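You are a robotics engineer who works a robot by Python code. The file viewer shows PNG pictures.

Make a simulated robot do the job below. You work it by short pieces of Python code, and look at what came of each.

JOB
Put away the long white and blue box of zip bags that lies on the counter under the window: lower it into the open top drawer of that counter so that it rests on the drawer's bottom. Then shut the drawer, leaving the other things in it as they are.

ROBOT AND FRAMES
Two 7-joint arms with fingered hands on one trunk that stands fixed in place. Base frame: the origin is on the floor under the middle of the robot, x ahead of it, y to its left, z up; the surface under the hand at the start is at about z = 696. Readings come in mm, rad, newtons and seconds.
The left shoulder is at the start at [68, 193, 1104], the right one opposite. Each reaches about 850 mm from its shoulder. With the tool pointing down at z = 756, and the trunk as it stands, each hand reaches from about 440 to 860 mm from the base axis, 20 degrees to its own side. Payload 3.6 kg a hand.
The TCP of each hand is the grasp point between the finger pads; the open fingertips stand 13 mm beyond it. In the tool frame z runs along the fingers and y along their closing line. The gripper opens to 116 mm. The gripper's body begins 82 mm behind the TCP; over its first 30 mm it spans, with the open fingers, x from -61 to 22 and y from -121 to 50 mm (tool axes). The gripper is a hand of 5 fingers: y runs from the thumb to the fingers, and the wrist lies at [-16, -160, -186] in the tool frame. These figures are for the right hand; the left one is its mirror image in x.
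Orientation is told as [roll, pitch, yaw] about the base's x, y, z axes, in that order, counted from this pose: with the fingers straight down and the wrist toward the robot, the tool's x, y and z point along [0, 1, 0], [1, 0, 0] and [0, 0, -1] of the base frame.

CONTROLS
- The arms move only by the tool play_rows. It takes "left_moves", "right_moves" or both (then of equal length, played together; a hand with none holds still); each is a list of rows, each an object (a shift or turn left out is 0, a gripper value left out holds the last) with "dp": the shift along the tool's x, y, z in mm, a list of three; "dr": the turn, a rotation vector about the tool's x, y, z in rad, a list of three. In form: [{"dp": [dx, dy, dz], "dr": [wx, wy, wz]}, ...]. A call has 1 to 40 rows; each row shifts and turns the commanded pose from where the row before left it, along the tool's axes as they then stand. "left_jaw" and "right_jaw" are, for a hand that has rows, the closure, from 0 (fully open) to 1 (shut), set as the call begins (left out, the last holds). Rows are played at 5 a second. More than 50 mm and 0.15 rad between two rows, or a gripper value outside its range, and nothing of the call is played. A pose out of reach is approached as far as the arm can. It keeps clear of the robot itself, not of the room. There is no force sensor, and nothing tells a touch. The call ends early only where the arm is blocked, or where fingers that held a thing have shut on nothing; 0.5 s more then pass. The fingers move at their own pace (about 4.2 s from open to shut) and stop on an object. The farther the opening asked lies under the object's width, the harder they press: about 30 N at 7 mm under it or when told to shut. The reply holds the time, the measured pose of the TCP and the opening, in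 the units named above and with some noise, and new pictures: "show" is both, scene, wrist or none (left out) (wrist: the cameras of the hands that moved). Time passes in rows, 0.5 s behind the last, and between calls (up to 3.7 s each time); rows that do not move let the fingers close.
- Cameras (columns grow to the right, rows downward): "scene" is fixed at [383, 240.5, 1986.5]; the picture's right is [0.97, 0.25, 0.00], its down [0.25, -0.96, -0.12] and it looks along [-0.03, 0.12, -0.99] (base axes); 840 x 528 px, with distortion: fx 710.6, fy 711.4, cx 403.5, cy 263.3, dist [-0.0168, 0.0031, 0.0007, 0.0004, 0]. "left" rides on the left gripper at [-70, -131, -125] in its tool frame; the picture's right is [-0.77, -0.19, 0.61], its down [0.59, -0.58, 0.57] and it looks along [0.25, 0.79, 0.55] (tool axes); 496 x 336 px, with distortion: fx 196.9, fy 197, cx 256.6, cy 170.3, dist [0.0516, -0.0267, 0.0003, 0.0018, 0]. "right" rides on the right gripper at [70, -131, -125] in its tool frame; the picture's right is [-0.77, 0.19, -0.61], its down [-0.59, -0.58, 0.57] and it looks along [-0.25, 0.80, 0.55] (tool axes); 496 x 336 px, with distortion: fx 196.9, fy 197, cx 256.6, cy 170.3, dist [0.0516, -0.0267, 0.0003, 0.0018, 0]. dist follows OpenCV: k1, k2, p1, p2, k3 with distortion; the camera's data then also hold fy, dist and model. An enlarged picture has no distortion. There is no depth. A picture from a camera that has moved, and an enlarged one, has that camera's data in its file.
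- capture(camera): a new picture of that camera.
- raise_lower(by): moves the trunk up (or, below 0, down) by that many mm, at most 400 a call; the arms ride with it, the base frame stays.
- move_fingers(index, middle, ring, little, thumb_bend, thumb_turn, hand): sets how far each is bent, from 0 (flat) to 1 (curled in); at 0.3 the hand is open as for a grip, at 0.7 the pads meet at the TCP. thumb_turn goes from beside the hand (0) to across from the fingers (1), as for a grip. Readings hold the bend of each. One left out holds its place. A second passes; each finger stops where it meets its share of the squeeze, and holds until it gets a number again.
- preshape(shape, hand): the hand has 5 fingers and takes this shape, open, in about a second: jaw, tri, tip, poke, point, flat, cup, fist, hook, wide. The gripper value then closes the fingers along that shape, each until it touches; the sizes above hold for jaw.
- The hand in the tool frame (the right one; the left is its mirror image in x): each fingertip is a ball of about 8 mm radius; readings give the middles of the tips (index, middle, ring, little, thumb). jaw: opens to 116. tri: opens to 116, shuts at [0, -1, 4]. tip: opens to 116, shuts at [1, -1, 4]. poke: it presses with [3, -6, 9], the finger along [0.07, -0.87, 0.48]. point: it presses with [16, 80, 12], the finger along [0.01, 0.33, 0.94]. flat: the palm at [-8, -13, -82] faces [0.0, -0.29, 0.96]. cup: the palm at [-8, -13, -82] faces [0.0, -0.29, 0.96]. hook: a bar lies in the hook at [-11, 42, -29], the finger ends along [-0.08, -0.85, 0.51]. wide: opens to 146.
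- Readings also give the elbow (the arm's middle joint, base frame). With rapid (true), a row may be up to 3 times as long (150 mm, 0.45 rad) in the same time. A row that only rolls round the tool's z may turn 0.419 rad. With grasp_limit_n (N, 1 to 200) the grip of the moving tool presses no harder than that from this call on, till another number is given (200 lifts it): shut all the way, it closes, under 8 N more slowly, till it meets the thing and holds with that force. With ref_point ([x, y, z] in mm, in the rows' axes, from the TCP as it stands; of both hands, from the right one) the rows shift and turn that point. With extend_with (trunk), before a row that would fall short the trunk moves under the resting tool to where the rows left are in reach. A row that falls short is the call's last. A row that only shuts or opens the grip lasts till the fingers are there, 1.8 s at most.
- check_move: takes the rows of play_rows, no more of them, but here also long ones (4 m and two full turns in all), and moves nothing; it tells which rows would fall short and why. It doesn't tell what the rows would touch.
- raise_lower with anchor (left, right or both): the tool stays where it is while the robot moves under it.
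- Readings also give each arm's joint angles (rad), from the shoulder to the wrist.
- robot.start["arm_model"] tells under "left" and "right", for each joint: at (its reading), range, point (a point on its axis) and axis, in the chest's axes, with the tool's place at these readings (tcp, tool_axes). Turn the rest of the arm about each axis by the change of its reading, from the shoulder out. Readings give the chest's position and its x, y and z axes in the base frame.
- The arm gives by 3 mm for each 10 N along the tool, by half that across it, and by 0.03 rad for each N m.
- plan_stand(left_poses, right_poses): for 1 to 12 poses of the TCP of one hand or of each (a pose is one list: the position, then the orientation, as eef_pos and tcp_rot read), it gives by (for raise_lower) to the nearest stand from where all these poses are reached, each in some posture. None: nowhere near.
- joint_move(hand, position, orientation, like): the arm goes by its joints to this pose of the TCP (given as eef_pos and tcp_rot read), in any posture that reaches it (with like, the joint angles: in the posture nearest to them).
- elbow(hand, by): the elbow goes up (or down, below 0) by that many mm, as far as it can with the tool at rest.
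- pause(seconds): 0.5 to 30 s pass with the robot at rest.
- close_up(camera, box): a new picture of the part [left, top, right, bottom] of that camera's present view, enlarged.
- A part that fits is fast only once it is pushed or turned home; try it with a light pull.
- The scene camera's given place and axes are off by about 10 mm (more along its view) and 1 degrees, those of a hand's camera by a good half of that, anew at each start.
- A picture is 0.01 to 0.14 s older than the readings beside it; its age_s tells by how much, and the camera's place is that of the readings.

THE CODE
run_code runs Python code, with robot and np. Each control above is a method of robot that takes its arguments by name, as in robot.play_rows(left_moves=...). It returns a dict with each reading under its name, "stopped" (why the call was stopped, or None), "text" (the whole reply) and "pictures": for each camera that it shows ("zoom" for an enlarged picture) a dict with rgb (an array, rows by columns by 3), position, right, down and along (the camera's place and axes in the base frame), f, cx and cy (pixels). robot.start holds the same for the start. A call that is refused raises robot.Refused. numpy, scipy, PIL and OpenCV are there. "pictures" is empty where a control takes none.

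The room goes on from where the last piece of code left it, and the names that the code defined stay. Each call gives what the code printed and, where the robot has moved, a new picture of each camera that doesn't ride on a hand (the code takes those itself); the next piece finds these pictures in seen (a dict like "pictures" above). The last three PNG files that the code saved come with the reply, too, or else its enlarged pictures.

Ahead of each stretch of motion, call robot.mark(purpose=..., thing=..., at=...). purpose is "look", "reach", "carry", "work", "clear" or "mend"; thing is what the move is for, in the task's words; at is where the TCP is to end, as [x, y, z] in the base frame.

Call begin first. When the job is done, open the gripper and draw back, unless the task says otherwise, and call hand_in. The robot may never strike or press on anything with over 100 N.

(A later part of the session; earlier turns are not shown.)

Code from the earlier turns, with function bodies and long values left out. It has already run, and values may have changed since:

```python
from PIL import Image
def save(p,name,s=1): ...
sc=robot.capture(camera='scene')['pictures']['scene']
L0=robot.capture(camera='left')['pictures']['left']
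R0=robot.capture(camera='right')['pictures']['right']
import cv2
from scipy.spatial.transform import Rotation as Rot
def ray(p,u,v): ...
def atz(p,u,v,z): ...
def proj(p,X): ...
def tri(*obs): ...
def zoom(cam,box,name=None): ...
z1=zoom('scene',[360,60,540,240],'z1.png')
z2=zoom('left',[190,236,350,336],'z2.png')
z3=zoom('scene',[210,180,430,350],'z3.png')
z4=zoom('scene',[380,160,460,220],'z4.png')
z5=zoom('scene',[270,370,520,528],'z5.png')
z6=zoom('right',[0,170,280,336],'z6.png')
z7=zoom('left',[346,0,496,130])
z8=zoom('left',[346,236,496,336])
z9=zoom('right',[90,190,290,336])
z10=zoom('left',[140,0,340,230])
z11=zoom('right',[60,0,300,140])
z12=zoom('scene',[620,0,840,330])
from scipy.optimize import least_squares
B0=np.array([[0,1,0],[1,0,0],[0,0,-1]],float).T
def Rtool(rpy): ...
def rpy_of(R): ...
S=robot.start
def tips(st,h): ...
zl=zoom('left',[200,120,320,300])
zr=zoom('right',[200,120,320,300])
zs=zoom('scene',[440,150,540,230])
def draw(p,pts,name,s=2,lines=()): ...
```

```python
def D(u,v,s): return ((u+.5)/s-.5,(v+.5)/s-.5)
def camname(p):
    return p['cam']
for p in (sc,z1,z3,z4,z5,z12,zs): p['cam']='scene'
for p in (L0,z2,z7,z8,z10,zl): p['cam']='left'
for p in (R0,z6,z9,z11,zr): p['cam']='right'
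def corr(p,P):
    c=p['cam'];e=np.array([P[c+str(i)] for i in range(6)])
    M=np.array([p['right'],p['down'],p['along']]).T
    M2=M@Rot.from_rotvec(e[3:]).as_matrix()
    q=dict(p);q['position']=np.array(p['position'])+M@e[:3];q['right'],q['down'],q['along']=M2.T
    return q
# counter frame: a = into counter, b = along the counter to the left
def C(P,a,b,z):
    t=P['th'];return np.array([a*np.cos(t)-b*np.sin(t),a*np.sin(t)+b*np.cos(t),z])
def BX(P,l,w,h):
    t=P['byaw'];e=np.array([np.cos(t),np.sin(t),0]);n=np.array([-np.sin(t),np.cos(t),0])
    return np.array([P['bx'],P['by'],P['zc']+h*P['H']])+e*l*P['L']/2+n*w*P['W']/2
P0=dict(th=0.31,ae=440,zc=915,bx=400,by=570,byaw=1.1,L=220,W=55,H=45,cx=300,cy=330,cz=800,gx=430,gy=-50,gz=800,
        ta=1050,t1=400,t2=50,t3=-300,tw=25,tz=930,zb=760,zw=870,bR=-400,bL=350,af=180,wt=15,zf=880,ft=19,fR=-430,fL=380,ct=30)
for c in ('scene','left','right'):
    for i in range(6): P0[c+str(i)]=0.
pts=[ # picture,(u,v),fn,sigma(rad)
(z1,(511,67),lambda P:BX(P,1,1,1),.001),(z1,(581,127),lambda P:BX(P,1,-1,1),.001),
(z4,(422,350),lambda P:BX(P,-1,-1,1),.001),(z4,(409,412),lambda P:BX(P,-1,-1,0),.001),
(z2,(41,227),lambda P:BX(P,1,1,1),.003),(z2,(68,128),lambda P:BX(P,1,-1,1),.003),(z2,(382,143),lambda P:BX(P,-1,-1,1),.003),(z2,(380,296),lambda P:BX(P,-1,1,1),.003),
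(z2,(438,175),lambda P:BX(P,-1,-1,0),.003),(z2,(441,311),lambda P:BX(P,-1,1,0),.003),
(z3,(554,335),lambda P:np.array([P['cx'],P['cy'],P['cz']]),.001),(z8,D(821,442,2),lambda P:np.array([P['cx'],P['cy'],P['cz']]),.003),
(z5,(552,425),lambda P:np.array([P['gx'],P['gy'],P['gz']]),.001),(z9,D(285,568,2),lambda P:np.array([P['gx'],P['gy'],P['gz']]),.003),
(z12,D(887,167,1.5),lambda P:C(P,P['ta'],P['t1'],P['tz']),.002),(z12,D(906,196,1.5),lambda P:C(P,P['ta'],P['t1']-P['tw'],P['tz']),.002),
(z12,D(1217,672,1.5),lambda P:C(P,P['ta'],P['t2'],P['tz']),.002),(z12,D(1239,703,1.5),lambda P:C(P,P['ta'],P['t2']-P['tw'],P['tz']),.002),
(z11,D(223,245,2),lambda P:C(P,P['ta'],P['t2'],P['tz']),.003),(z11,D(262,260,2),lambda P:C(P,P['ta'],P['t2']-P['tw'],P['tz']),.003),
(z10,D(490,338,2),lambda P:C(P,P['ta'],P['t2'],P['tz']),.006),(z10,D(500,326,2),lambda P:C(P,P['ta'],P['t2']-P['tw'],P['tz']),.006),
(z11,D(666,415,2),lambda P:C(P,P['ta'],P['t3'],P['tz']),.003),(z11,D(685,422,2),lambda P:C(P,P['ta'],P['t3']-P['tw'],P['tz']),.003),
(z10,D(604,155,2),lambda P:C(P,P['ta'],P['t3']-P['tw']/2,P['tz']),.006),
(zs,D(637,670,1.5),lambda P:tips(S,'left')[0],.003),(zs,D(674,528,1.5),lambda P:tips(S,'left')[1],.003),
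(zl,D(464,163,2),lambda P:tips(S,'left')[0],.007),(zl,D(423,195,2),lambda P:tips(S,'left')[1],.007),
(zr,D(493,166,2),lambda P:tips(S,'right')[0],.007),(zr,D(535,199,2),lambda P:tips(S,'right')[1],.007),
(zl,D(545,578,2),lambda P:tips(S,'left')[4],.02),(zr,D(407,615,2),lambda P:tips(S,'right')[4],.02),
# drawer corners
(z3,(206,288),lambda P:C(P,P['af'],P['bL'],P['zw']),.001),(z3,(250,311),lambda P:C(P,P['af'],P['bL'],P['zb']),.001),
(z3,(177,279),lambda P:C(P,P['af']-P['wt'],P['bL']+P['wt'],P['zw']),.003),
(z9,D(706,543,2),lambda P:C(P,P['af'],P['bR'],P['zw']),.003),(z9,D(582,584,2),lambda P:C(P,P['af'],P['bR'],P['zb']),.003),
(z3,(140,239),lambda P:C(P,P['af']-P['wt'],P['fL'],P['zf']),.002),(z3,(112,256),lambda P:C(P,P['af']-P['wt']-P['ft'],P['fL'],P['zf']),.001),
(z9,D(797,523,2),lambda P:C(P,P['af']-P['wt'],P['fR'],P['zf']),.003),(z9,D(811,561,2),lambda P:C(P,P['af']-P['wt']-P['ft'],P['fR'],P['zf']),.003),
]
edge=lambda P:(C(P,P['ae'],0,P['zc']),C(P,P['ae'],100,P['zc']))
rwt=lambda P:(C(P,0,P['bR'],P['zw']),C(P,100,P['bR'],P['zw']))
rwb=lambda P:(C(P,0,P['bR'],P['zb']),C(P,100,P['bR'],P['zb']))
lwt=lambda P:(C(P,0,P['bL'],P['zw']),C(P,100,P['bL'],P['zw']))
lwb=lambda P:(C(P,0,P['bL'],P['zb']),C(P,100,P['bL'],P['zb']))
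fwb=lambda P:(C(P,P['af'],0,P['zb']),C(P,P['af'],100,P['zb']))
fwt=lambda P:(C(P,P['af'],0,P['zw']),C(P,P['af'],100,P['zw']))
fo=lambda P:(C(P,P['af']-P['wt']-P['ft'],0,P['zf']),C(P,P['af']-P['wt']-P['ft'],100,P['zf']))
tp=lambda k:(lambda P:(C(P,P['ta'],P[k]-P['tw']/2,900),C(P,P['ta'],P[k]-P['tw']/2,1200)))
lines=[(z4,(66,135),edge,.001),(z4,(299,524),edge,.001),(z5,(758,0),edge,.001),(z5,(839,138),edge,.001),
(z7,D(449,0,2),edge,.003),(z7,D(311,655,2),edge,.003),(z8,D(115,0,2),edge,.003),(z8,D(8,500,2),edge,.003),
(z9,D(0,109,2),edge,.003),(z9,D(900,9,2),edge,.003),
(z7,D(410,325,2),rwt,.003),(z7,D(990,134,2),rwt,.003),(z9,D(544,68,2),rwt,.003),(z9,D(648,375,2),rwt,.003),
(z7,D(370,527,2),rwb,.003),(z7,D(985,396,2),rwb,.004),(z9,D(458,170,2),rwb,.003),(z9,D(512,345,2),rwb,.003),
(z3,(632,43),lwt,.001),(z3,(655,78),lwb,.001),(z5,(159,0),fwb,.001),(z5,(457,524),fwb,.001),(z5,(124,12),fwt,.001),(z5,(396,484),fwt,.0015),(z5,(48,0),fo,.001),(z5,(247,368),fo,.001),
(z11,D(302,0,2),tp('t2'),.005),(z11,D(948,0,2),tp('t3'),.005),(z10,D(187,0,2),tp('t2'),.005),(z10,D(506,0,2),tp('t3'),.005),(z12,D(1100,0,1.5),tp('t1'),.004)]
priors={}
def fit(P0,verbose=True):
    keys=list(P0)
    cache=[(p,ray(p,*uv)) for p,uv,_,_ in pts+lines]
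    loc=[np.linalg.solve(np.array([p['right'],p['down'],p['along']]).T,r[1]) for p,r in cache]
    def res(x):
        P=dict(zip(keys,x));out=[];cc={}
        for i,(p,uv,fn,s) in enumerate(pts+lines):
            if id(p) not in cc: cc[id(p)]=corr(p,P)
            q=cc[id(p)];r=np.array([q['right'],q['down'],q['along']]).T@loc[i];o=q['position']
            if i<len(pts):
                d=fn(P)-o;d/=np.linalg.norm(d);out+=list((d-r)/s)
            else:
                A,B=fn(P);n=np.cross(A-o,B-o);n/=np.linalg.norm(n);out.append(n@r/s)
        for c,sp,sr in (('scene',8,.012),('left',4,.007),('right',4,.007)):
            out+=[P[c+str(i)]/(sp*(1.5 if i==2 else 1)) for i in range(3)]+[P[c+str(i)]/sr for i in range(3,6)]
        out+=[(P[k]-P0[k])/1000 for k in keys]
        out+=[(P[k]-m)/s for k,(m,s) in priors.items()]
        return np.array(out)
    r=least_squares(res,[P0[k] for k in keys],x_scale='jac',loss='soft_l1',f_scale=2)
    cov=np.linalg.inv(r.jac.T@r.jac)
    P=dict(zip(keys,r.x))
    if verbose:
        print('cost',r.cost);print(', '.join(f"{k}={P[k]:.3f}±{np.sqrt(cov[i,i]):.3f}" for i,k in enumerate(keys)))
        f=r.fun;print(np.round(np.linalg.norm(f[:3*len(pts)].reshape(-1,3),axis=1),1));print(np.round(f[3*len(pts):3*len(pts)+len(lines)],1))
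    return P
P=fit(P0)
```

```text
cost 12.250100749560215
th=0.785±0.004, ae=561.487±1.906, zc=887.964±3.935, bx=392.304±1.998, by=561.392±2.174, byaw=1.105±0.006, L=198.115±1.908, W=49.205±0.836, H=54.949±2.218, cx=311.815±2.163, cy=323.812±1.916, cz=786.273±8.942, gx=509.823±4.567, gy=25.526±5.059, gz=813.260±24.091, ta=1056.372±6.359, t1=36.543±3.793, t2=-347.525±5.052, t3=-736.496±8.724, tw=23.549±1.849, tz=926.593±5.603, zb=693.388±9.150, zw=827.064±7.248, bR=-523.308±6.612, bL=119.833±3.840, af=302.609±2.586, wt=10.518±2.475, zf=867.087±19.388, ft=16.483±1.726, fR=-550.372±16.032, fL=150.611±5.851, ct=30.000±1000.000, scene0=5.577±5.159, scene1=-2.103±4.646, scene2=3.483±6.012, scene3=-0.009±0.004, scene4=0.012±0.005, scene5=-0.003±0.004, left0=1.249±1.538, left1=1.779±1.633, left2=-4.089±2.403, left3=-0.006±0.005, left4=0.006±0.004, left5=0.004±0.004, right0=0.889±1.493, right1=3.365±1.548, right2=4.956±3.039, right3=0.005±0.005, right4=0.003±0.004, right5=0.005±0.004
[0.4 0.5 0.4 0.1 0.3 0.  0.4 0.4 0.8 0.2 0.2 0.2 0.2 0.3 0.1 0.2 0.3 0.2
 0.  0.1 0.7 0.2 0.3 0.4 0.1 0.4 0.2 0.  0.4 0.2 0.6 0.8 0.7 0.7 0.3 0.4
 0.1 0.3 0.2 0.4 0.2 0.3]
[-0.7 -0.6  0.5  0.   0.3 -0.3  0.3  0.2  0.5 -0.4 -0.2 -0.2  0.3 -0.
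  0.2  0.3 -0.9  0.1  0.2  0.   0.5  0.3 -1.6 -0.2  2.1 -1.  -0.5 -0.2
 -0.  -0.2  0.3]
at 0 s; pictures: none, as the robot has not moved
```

```python
priors['zb']=(696,2)
P=fit(P)
def toC(X):
    t=P['th'];X=np.array(X);return np.array([X[0]*np.cos(t)+X[1]*np.sin(t),-X[0]*np.sin(t)+X[1]*np.cos(t),X[2]])
c=lambda p:corr(p,P)
for n,p,uv,z in [('toaster',sc,(338,44),P['zc']),('toaster2',sc,(420,0),P['zc']),('toaster3',sc,(310,0),P['zc']),('green b',z5,(421,171),696),('green b2',z5,(365,203),696),('cand',z3,(554,335),P['cz']),('cand2',z3,(483,382),P['cz']),('cand3',z3,(409,422),P['cz']),('knob',z5,(76,96),775),('knob2',z5,(294,488),775)]:
    X=atz(c(p),*uv,z);print(n,X,toC(X))
for z in (740,760,780,800,820): print(z,toC(atz(c(z5),422,197,z)),toC(atz(c(z5),361,234,z)),toC(atz(c(z5),552,425,z)))
print('box',toC(BX(P,0,0,0)))
z13=zoom('scene',[230,0,450,110],'z13.png');z13['cam']='scene'
z14=zoom('left',[0,250,160,336]);save(z14,'z14.png',2)
AM=S['arm_model']
def fk(h,q,st):
    m=AM[h];R=np.eye(3);t=np.zeros(3);out=[]
    for i in range(7):
        p=np.array(m['point'][i]);ax=np.array(m['axis'][i]);ax=ax/np.linalg.norm(ax)
        out.append(R@p+t)
        Ri=Rot.from_rotvec(ax*(q[i]-m['at'][i])).as_matrix()
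        t=t+R@(p-Ri@p);R=R@Ri
    out.append(R@np.array(m['tcp'])+t)
    A=np.array(st['chest axes']).T;o=np.array(st['chest position'])
    return np.array(out)@A.T+o, A@R@np.array(m['tool_axes']).T
print(fk('left',S['left_joint angles'],S))
print(fk('right',S['right_joint angles'],S))
def rows_from(p0,R0_,poses):
    rows=[];p=np.array(p0,float);R=R0_
    for q,Q in poses:
        rows.append(dict(dp=[float(v) for v in R.T@(q-p)],dr=[float(v) for v in Rot.from_matrix(R.T@Q).as_rotvec()]));p=np.array(q,float);R=Q
    return rows
Rg=Rtool([0,0,P['byaw']-np.pi/2]);Rp=Rtool([0,0,P['th']-np.pi/2])
g=BX(P,0,0,0)+[0,0,30]
poses=[(g+[0,0,80],Rg),(g,Rg),(g+[0,0,60],Rg),(C(P,432,-115,970),Rp),(C(P,432,-115,850),Rp),(C(P,432,-115,726),Rp)]
r=robot.check_move(left_moves=rows_from(S['left_eef_pos'],Rtool(S['left_tcp_rot']),poses));print(r)
```

```text
cost 11.959380290170884
th=0.785±0.004, ae=561.365±1.853, zc=888.181±3.845, bx=392.231±1.978, by=561.115±1.930, byaw=1.105±0.006, L=197.935±1.790, W=49.174±0.828, H=54.929±2.214, cx=311.841±2.158, cy=323.651±1.829, cz=787.176±8.270, gx=509.863±4.545, gy=25.534±5.035, gz=812.493±23.810, ta=1055.430±5.340, t1=36.234±3.643, t2=-347.227±4.902, t3=-735.734±8.209, tw=23.514±1.843, tz=927.351±4.864, zb=695.878±1.954, zw=828.971±2.376, bR=-521.852±3.947, bL=119.236±3.220, af=302.859±2.414, wt=10.504±2.473, zf=868.890±18.232, ft=16.423±1.709, fR=-548.798±14.938, fL=149.975±5.397, ct=30.000±1000.000, scene0=5.933±5.009, scene1=-2.124±4.647, scene2=4.121±5.531, scene3=-0.009±0.004, scene4=0.011±0.005, scene5=-0.003±0.004, left0=1.160±1.506, left1=1.850±1.606, left2=-4.251±2.336, left3=-0.006±0.004, left4=0.006±0.004, left5=0.004±0.003, right0=0.916±1.490, right1=3.425±1.540, right2=4.734±2.917, right3=0.005±0.005, right4=0.003±0.004, right5=0.005±0.004
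[0.4 0.5 0.4 0.1 0.4 0.  0.3 0.4 0.8 0.2 0.2 0.2 0.2 0.3 0.1 0.3 0.3 0.2
 0.  0.1 0.7 0.2 0.4 0.4 0.1 0.5 0.2 0.1 0.4 0.2 0.6 0.8 0.8 0.7 0.3 0.4
 0.2 0.3 0.2 0.4 0.2 0.3]
[-0.7 -0.6  0.5  0.   0.3 -0.3  0.3  0.2  0.6 -0.4 -0.2 -0.3  0.4  0.
  0.1  0.3 -0.9  0.1  0.2  0.   0.5  0.3 -1.6 -0.1  2.1 -1.  -0.5 -0.1
 -0.1 -0.2  0.3]
toaster [177.966 687.337 888.181] [611.62  360.59  888.181]
toaster2 [287.191 793.416 888.181] [763.865 358.468 888.181]
toaster3 [114.504 748.024 888.181] [609.598 448.376 888.181]
green b [421.722 114.483 696.   ] [ 379.299 -216.996  696.   ]
green b2 [396.953  90.806 696.   ] [ 345.044 -216.247  696.   ]
cand [311.656 323.474 787.176] [449.099   8.658 787.176]
cand2 [280.872 289.051 787.176] [402.993   6.054 787.176]
cand3 [247.692 258.07  787.176] [357.623   7.578 787.176]
knob [242.168 115.184 775.   ] [252.746 -89.622 775.   ]
knob2 [397.429 -42.09  775.   ] [ 251.471 -310.618  775.   ]
740 [ 375.4  -224.66  740.  ] [ 338.879 -224.783  740.   ] [ 374.74  -356.935  740.   ]
760 [ 376.559 -222.673  760.   ] [ 340.626 -222.795  760.   ] [ 375.909 -352.82   760.   ]
780 [ 377.717 -220.687  780.   ] [ 342.372 -220.806  780.   ] [ 377.079 -348.704  780.   ]
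800 [ 378.876 -218.7    800.   ] [ 344.118 -218.818  800.   ] [ 378.248 -344.589  800.   ]
820 [ 380.034 -216.714  820.   ] [ 345.865 -216.829  820.   ] [ 379.417 -340.474  820.   ]
box [674.037 119.871 888.181]
(array([[  67.812,  125.706, 1104.595],
       [  68.007,  193.706, 1104.633],
       [  63.835,  282.72 , 1075.969],
       [  71.78 ,  498.344, 1031.002],
       [ 130.601,  505.819, 1107.354],
       [ 239.688,  462.166, 1264.063],
       [ 280.502,  462.197, 1227.308],
       [ 399.786,  446.193, 1077.741]]), array([[-0.001,  1.   , -0.   ],
       [ 1.   ,  0.001,  0.   ],
       [ 0.   , -0.   , -1.   ]]))
(array([[  67.895, -123.494, 1104.596],
       [  89.895, -182.68 , 1130.008],
       [ 170.992, -208.98 , 1168.436],
       [ 363.96 , -243.626, 1269.192],
       [ 384.436, -158.031, 1309.02 ],
       [ 373.834,   29.572, 1364.159],
       [ 414.62 ,   29.644, 1327.293],
       [ 533.717,   45.897, 1177.579]]), array([[-0.002,  1.   , -0.001],
       [ 1.   ,  0.002, -0.001],
       [-0.001, -0.001, -1.   ]]))
{'stopped': None, 'text': 'every row is in reach\nleft fingertips at the last pose, as now bent (base frame): [[427.0, 171.0, 722.0], [440.0, 184.0, 722.0], [453.0, 197.0, 727.0], [465.0, 208.0, 747.0], [339.0, 271.0, 723.0]]', 'every row is in reach': '', 'left fingertips at the last pose, as now bent (base frame)': [[427.0, 171.0, 722.0], [440.0, 184.0, 722.0], [453.0, 197.0, 727.0], [465.0, 208.0, 747.0], [339.0, 271.0, 723.0]], 'pictures': {}}
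at 0 s; pictures: scene, z13.png, z14.png
```

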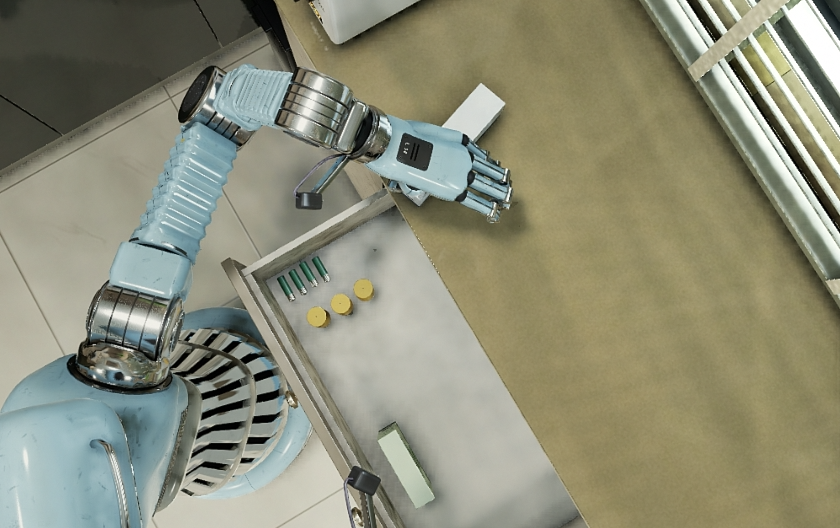

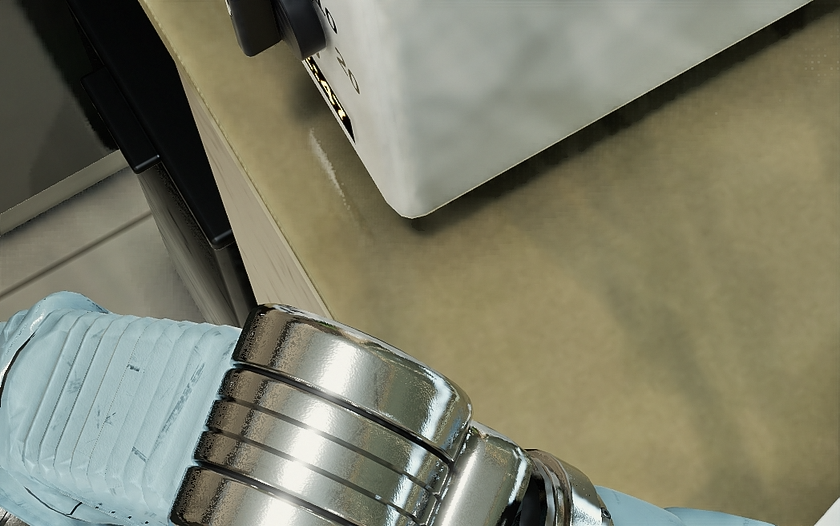

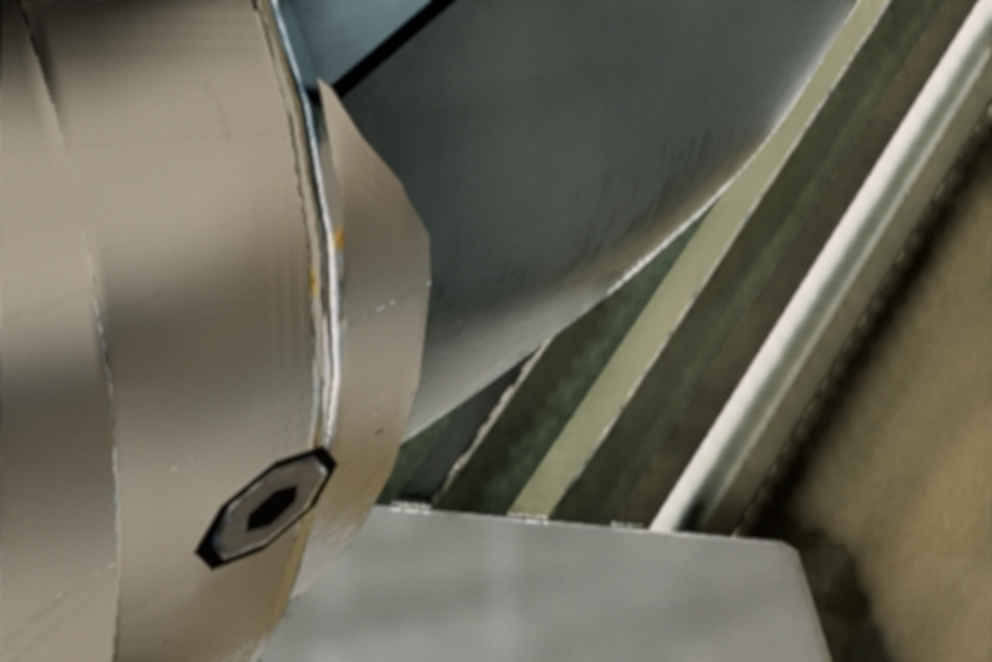

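```python
z14['cam']='left'
def atb(p,u,v,b):
    o,r=ray(p,u,v);oc,rc=toC(o),toC(r);return oc+rc*(b-oc[1])/rc[1]
def ata(p,u,v,a):
    o,r=ray(p,u,v);oc,rc=toC(o),toC(r);return oc+rc*(a-oc[0])/rc[0]
print(atb(c(z14),190,253,358),atb(c(z14),390,271,358),atb(c(z14),414,328,358))
def ik(h,pos,R,q0,st,w=20):
    rg=np.array(AM[h]['range'])
    def f(q):
        X,Q=fk(h,q,st);return np.r_[X[-1]-pos,300*Rot.from_matrix(R.T@Q).as_rotvec(),w*0.05*(q-q0)]
    r=least_squares(f,np.clip(q0,rg[:,0]+1e-3,rg[:,1]-1e-3),bounds=(rg[:,0],rg[:,1]));return r.x,np.linalg.norm(r.fun[:6])
q=np.array(S['left_joint angles'])
for p_,R_ in poses:
    q,e=ik('left',p_,R_,q,S);X,_=fk('left',q,S)
    print(round(e,1),q,'elbow',toC(X[3]).round(),'fore',toC(X[4]).round(),'wrist',toC(X[5]).round())
```

```text
[1016.309  358.    1056.791] [1015.245  358.     910.681] [943.518 358.    904.855]
0.0 [ 0.104  1.184  0.996  1.397  1.588 -1.776 -0.758] elbow [ 410.  285. 1008.] fore [ 494.  296. 1054.] wrist [ 639.  277. 1184.]
0.0 [ 0.053  1.029  0.955  1.433  1.525 -1.689 -0.871] elbow [387. 282. 962.] fore [477. 293. 996.] wrist [ 639.  277. 1104.]
0.0 [ 0.087  1.144  0.988  1.413  1.575 -1.753 -0.783] elbow [404. 285. 996.] fore [ 490.  296. 1039.] wrist [ 639.  277. 1164.]
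0.0 [ 0.208  0.995  0.561  2.415  1.595 -1.546 -0.032] elbow [410. 242. 948.] fore [ 442.  180. 1014.] wrist [ 448.   45. 1156.]
0.0 [-0.048  0.78   0.381  2.386  1.327 -1.364 -0.331] elbow [330. 266. 890.] fore [386. 196. 929.] wrist [ 448.   45. 1036.]
0.0 [-0.172  0.618  0.18   2.172  1.17  -1.143 -0.66 ] elbow [269. 267. 861.] fore [339. 200. 862.] wrist [448.  45. 912.]
at 0 s; pictures: none, as the robot has not moved
```

```python
from scipy.spatial.transform import Slerp
from scipy.interpolate import PchipInterpolator
st=S
cmd={h:(np.array(S[h+'_eef_pos'],float),Rtool(S[h+'_tcp_rot'])) for h in ('left','right')}
def path(h,way,n,ease=True):
    ps=[cmd[h][0]]+[np.array(w[0],float) for w in way];Rs=[cmd[h][1]]+[w[1] for w in way]
    d=[0]
    for i in range(1,len(ps)):
        d.append(d[-1]+max(np.linalg.norm(ps[i]-ps[i-1]),300*np.linalg.norm(Rot.from_matrix(Rs[i-1].T@Rs[i]).as_rotvec()),1e-3))
    d=np.array(d)/d[-1];f=PchipInterpolator(d,np.array(ps));sl=Slerp(d,Rot.from_matrix(Rs))
    t=np.arange(1,n+1)/n
    s=np.clip((1-np.cos(np.pi*t))/2 if ease else t,0,1)
    return [(f(x),sl(x).as_matrix()) for x in s]
def play(h,poses,jaw=None,check=True,**kw):
    global st
    rows=rows_from(*cmd[h],poses)
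    print('max step',max(np.linalg.norm(r['dp']) for r in rows).round(1),max(np.linalg.norm(r['dr']) for r in rows).round(3))
    if check:
        t=robot.check_move(**{h+'_moves':rows})['text']
        if 'every row is in reach' not in t: print('NOT PLAYED',t);return None
    if jaw is not None: kw[h+'_jaw']=jaw
    r=robot.play_rows(**{h+'_moves':rows},**kw);st=r
    cmd[h]=poses[-1] if not r['stopped'] else (np.array(r[h+'_eef_pos'],float),Rtool(r[h+'_tcp_rot']))
    print(r['text']);print('cmd',cmd[h][0],rpy_of(cmd[h][1]))
    return r
g=BX(P,0,0,0)+[0,0,30]
pre=g+[0,0,75]
robot.mark(purpose='reach',thing='box of zip bags',at=[float(v) for v in g])
r=play('left',path('left',[(np.array([394,535,1045.]),Rtool([0,0,(P['byaw']-np.pi/2)*0.78])),(pre,Rg)],9),jaw=0.15)
pa=zoom('left',[170,150,400,336]);pa['cam']='left';save(pa,'a.png',2)
L1=robot.capture(camera='left')['pictures']['left'];L1['cam']='left';save(L1,'b.png',2)
```

```text
max step 24.2 0.097
clock: 2.3
left_eef_pos: [393.6, 561.3, 992.4]
left_tcp_rot: [-0.005, -0.001, -0.468]
left_grip_width: 98.8
left_shape: jaw
left_bend: [0.36, 0.36, 0.36, 0.36, 0.36, 0.98]
left_fingertips: [[-9.6, 56.7, 4.7], [10.1, 56.6, 4.9], [28.4, 58.5, 0.3], [44.9, 59.8, -16.1], [-0.1, -57.8, 6.0]]
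left_joint angles: [0.065, 1.196, 0.983, 1.388, 1.623, -1.74, -0.771]
left_elbow: [82.4, 491.8, 1009.5]
right_eef_pos: [534.4, 45.8, 1177.0]
right_tcp_rot: [0.001, 0.001, 0.003]
right_grip_width: 116.1
right_shape: jaw
right_bend: [0.3, 0.3, 0.3, 0.3, 0.3, 0.98]
right_fingertips: [[8.9, 66.3, 5.1], [-9.9, 65.9, 5.3], [-28.2, 65.6, -0.3], [-44.3, 65.6, -20.2], [-0.5, -67.3, 4.8]]
right_joint angles: [2.077, 0.747, -1.011, 1.775, -1.915, 1.801, -1.751]
right_elbow: [367.5, -243.5, 1268.0]
left joints allow a turn about the tool's z of: [0.524, -2.094]
trunk travel left (down, up): [-299.0, 463.0]
chest position: [48.4, 1.5, 1107.7]
chest axes: [[0.987, 0.0, -0.1608], [0.0, 1.0, -0.0003], [0.1608, 0.0003, 0.987]]
cmd [392.231 561.115 993.181] [ 0.     0.    -0.466]
at 2 s; pictures: scene, a.png, b.png
```

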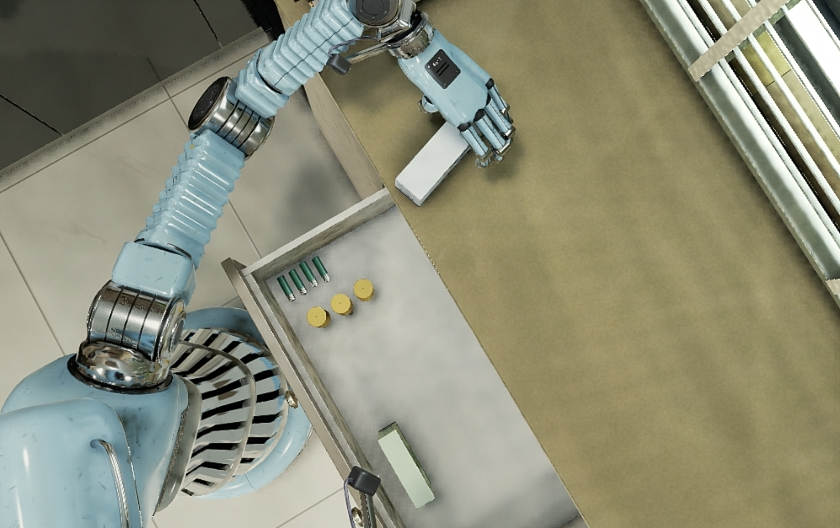

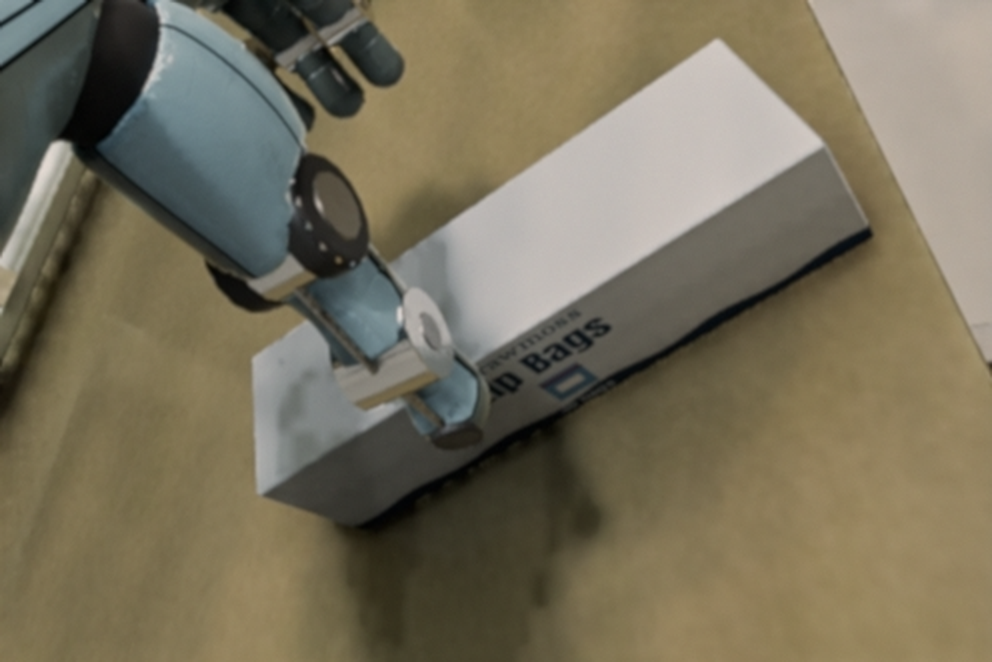

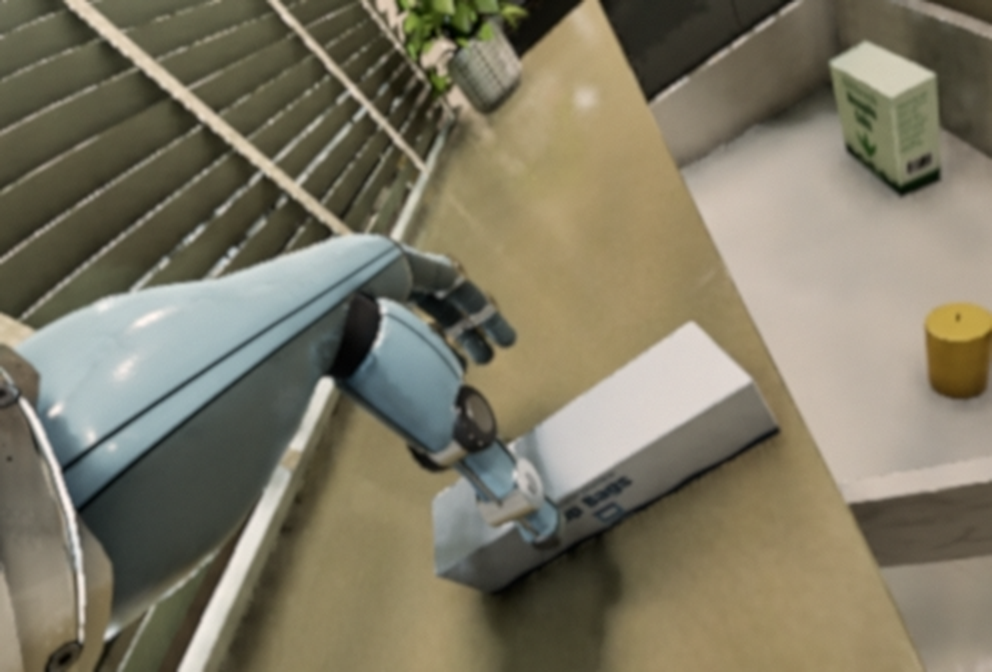

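```python
pb=zoom('left',[316,0,496,210]);pb['cam']='left';save(pb,'a.png',2)
pc=zoom('scene',[370,100,530,220]);pc['cam']='scene';save(pc,'b.png',1.5)
for k,uv in (((-1,-1,1),(718,38)),((-1,1,1),(826,146)),((-1,1,0),(873,236)),((1,1,1),(258,494)),((1,-1,1),(251,359))):
    print(k,uv,proj(c(pa),BX(P,*k))*2+.5)
    pts.append((pa,D(*uv,2),(lambda k:lambda P:BX(P,*k))(k),.004))
pts.append((L1,D(957,319,2),lambda P:np.array([P['cx'],P['cy'],P['cz']]),.004))
pts.append((L1,D(830,61,2),lambda P:np.array([P['gx'],P['gy'],P['gz']]),.004))
lines+=[(L1,D(597,0,2),edge,.004),(L1,D(922,670,2),edge,.004),(pa,D(807,0,2),edge,.004)]
P=fit(P)
```

```text
(-1, -1, 1) (718, 38) [[715.466  40.45 ]]
(-1, 1, 1) (826, 146) [[822.069 146.214]]
(-1, 1, 0) (873, 236) [[873.614 240.631]]
(1, 1, 1) (258, 494) [[254.779 497.633]]
(1, -1, 1) (251, 359) [[250.12  359.585]]
cost 13.328255934085446
th=0.785±0.004, ae=560.556±1.293, zc=889.679±1.918, bx=391.519±1.368, by=560.457±1.073, byaw=1.104±0.005, L=197.650±1.185, W=49.067±0.632, H=53.904±1.595, cx=311.416±1.802, cy=323.414±1.702, cz=785.515±3.321, gx=507.887±2.278, gy=27.289±2.173, gz=822.436±3.823, ta=1054.421±4.010, t1=36.579±3.502, t2=-346.609±4.162, t3=-734.602±6.755, tw=23.487±1.837, tz=927.365±4.228, zb=695.896±1.928, zw=829.059±2.331, bR=-521.735±3.657, bL=119.440±3.023, af=302.462±2.143, wt=10.621±2.450, zf=866.993±17.846, ft=16.574±1.688, fR=-550.358±14.535, fL=150.598±5.167, ct=30.000±1000.000, scene0=5.156±4.800, scene1=-2.290±4.537, scene2=5.101±4.422, scene3=-0.009±0.004, scene4=0.011±0.005, scene5=-0.003±0.004, left0=0.947±1.422, left1=1.680±1.553, left2=-4.655±2.134, left3=-0.006±0.004, left4=0.007±0.004, left5=0.003±0.003, right0=0.919±1.481, right1=3.268±1.511, right2=4.663±2.628, right3=0.004±0.005, right4=0.003±0.004, right5=0.005±0.003
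[0.5 0.5 0.5 0.1 0.2 0.1 0.4 0.7 0.9 0.1 0.4 0.2 0.3 0.4 0.1 0.2 0.3 0.1
 0.  0.1 0.7 0.2 0.3 0.4 0.  0.5 0.2 0.1 0.4 0.3 0.6 0.9 0.8 0.7 0.3 0.3
 0.1 0.4 0.3 0.4 0.2 0.3 0.4 0.7 0.5 0.6 0.3 0.3 0.1]
[-0.7 -0.6  0.5  0.   0.3 -0.3  0.2  0.1  0.5 -0.3 -0.2 -0.2  0.3  0.
  0.1  0.3 -1.   0.1  0.2  0.   0.5  0.2 -1.6 -0.2  2.1 -1.  -0.5 -0.2
 -0.2 -0.2  0.3 -0.1  0.5 -0.4]
at 2 s; pictures: a.png, b.png
```

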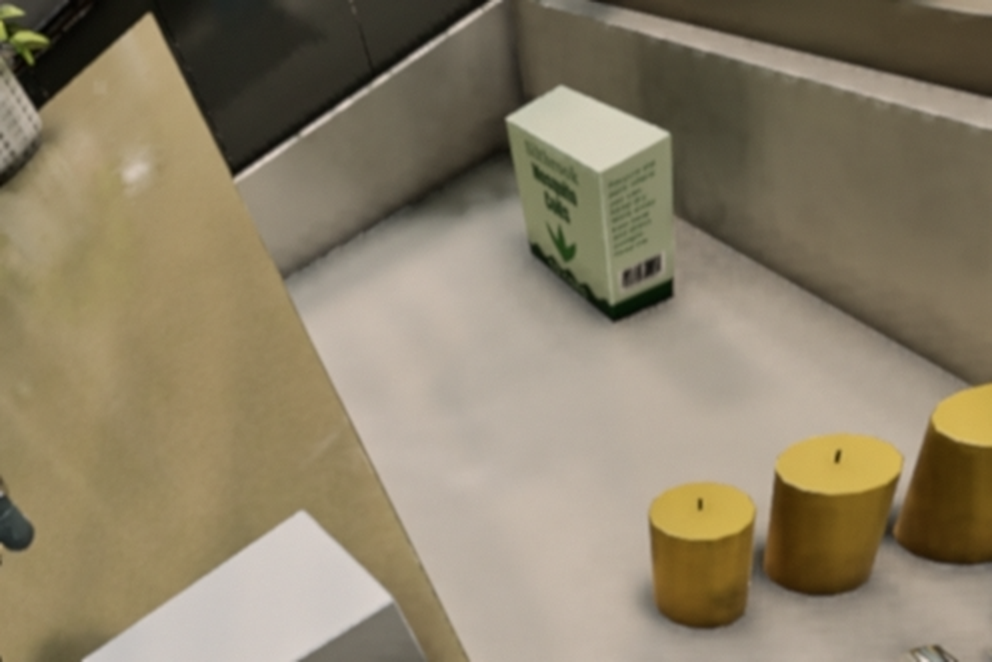

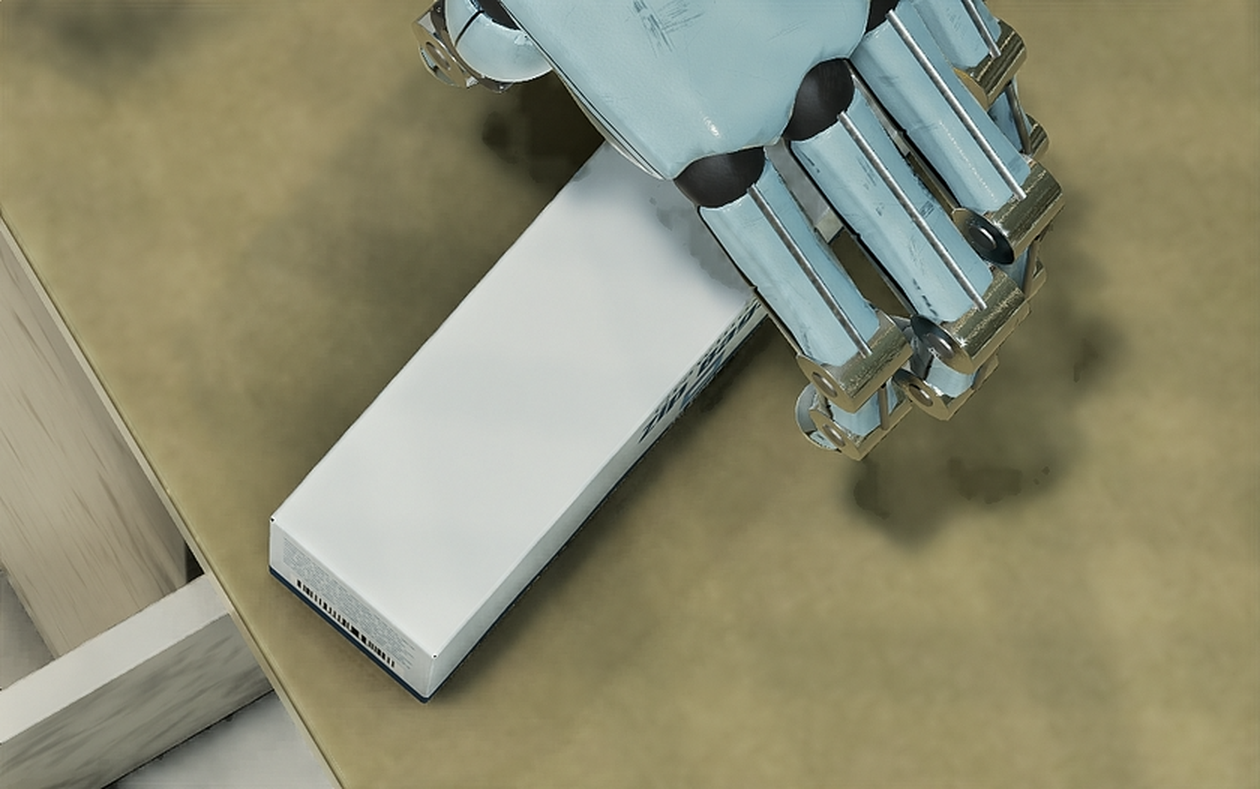

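```python
g=BX(P,0,0,0)+[-0.5,0,30];Rg=Rtool([0,0,P['byaw']-np.pi/2])
robot.mark(purpose='reach',thing='box of zip bags',at=[float(v) for v in g])
r=play('left',path('left',[(g,Rg)],7),jaw=0.27)
if r and not r['stopped']:
    r=play('left',[(g,Rg)]*2,jaw=1.0,grasp_limit_n=16,check=False)
pd=zoom('left',[170,110,400,336]);pd['cam']='left';save(pd,'a.png',2)
pe=zoom('scene',[370,70,530,220]);pe['cam']='scene';save(pe,'b.png',1.5)
```

```text
max step 16.4 0.0
clock: 4.1
left_eef_pos: [391.6, 560.8, 918.3]
left_tcp_rot: [-0.005, -0.001, -0.468]
left_grip_width: 85.6
left_shape: jaw
left_bend: [0.41, 0.41, 0.41, 0.41, 0.41, 0.99]
left_fingertips: [[-9.4, 50.6, 5.4], [10.0, 49.8, 5.2], [27.2, 51.2, -1.6], [44.2, 53.4, -16.7], [0.5, -50.6, 3.7]]
left_joint angles: [0.023, 1.051, 0.944, 1.426, 1.564, -1.663, -0.869]
left_elbow: [68.3, 475.0, 966.6]
right_eef_pos: [534.6, 45.9, 1176.9]
right_tcp_rot: [0.001, 0.001, 0.003]
right_grip_width: 116.1
right_shape: jaw
right_bend: [0.3, 0.3, 0.3, 0.3, 0.3, 0.98]
right_fingertips: [[8.9, 66.3, 5.1], [-9.9, 65.9, 5.3], [-28.2, 65.6, -0.3], [-44.3, 65.6, -20.2], [-0.5, -67.3, 4.8]]
right_joint angles: [2.077, 0.747, -1.011, 1.775, -1.915, 1.801, -1.751]
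right_elbow: [367.5, -243.5, 1268.0]
left joints allow a turn about the tool's z of: [0.698, -1.745]
trunk travel left (down, up): [-299.0, 463.0]
chest position: [48.6, 1.6, 1107.7]
chest axes: [[0.987, -0.0001, -0.161], [0.0, 1.0, -0.0004], [0.161, 0.0004, 0.987]]
cmd [391.019 560.457 919.679] [ 0.     0.    -0.466]
max step 0.0 0.0
clock: 6.4
left_eef_pos: [391.6, 560.8, 920.9]
left_tcp_rot: [-0.005, -0.003, -0.47]
left_grip_width: 54.7
left_shape: jaw
left_bend: [0.56, 0.56, 0.56, 0.58, 0.47, 0.99]
left_fingertips: [[-7.8, 29.5, 5.0], [10.6, 29.0, 3.6], [27.8, 29.5, 0.2], [44.3, 29.8, -16.2], [-0.7, -41.0, 6.2]]
left_joint angles: [0.024, 1.051, 0.944, 1.424, 1.566, -1.665, -0.873]
left_elbow: [68.5, 477.4, 966.7]
right_eef_pos: [534.5, 45.8, 1176.9]
right_tcp_rot: [0.001, 0.001, 0.003]
right_grip_width: 116.1
right_shape: jaw
right_bend: [0.3, 0.3, 0.3, 0.3, 0.3, 0.98]
right_fingertips: [[8.9, 66.3, 5.1], [-9.9, 65.9, 5.3], [-28.2, 65.6, -0.3], [-44.3, 65.6, -20.2], [-0.5, -67.3, 4.8]]
right_joint angles: [2.077, 0.747, -1.011, 1.775, -1.915, 1.801, -1.751]
right_elbow: [367.5, -243.5, 1268.0]
left joints allow a turn about the tool's z of: [0.698, -1.745]
trunk travel left (down, up): [-299.0, 463.0]
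chest position: [48.5, 1.5, 1107.7]
chest axes: [[0.987, -0.0001, -0.1609], [0.0, 1.0, -0.0003], [0.1609, 0.0003, 0.987]]
cmd [391.019 560.457 919.679] [ 0.     0.    -0.466]
at 6 s; pictures: scene, a.png, b.png
```

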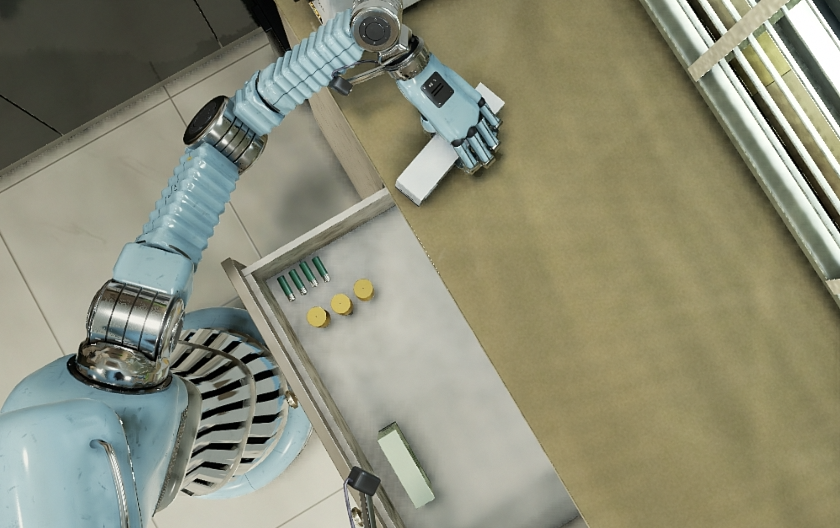

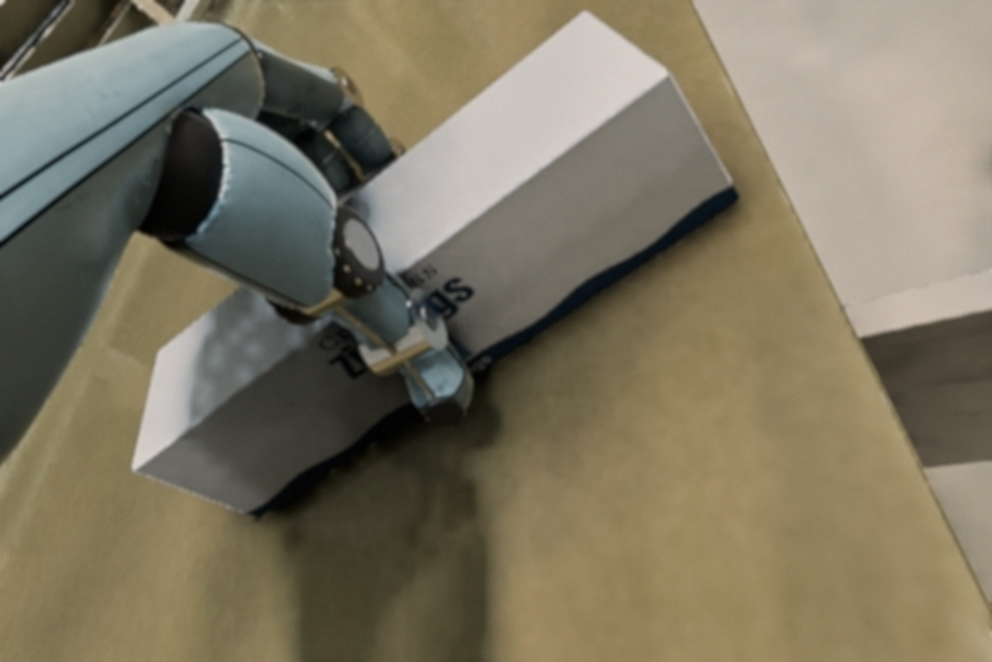

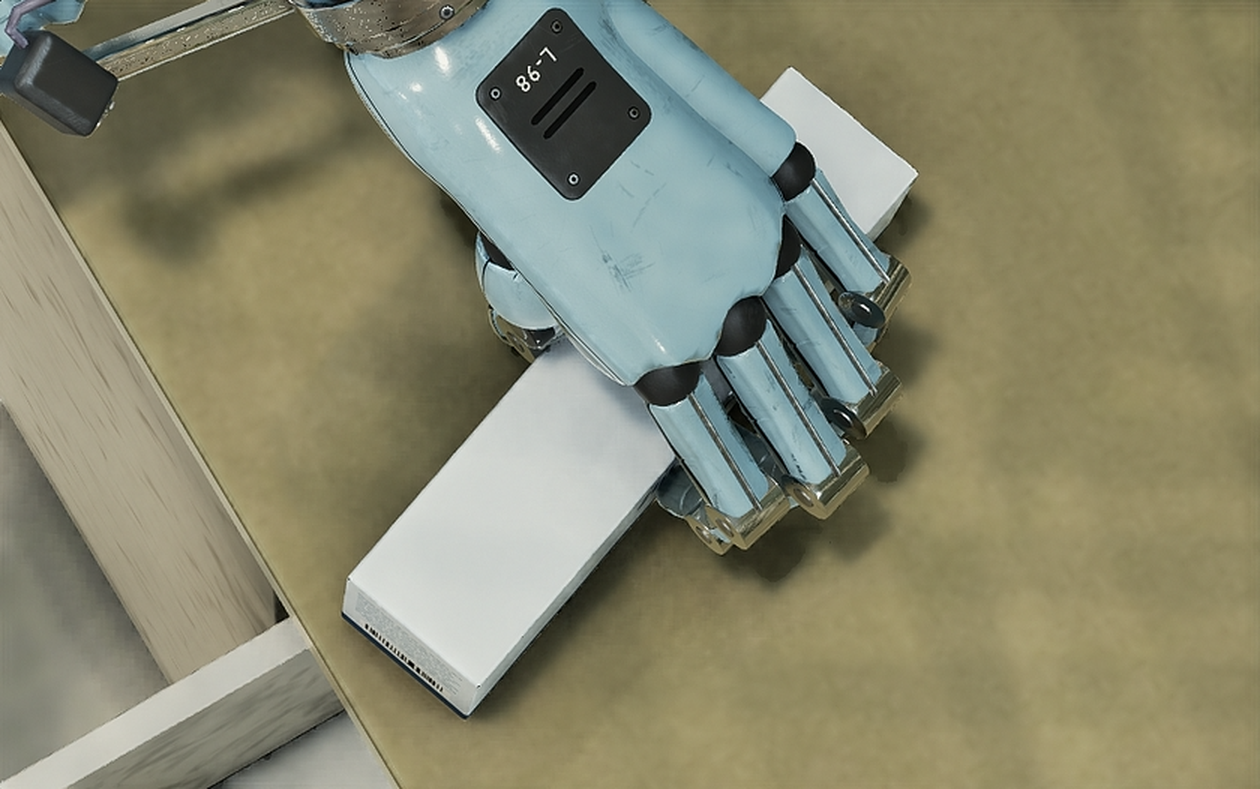

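```python
def boxedges(fn):
    E=[]
    for l in (-1,1):
        for w in (-1,1): E.append((fn(l,w,0),fn(l,w,1)))
    for h in (0,1):
        for s in (-1,1): E.append((fn(s,-1,h),fn(s,1,h)));E.append((fn(-1,s,h),fn(1,s,h)))
    return E
pf=zoom('left',[220,170,320,270]);pf['cam']='left';draw(c(pf),tips(st,'left'),'a.png',2)
draw(c(pd),tips(st,'left'),'b.png',2,boxedges(lambda *k:BX(P,*k)))
draw(c(pe),tips(st,'left'),'c.png',1.5,boxedges(lambda *k:BX(P,*k)))
print(robot.capture(camera='left')['text'])
```

```text
taken
at 6 s; pictures: a.png, b.png, c.png
```

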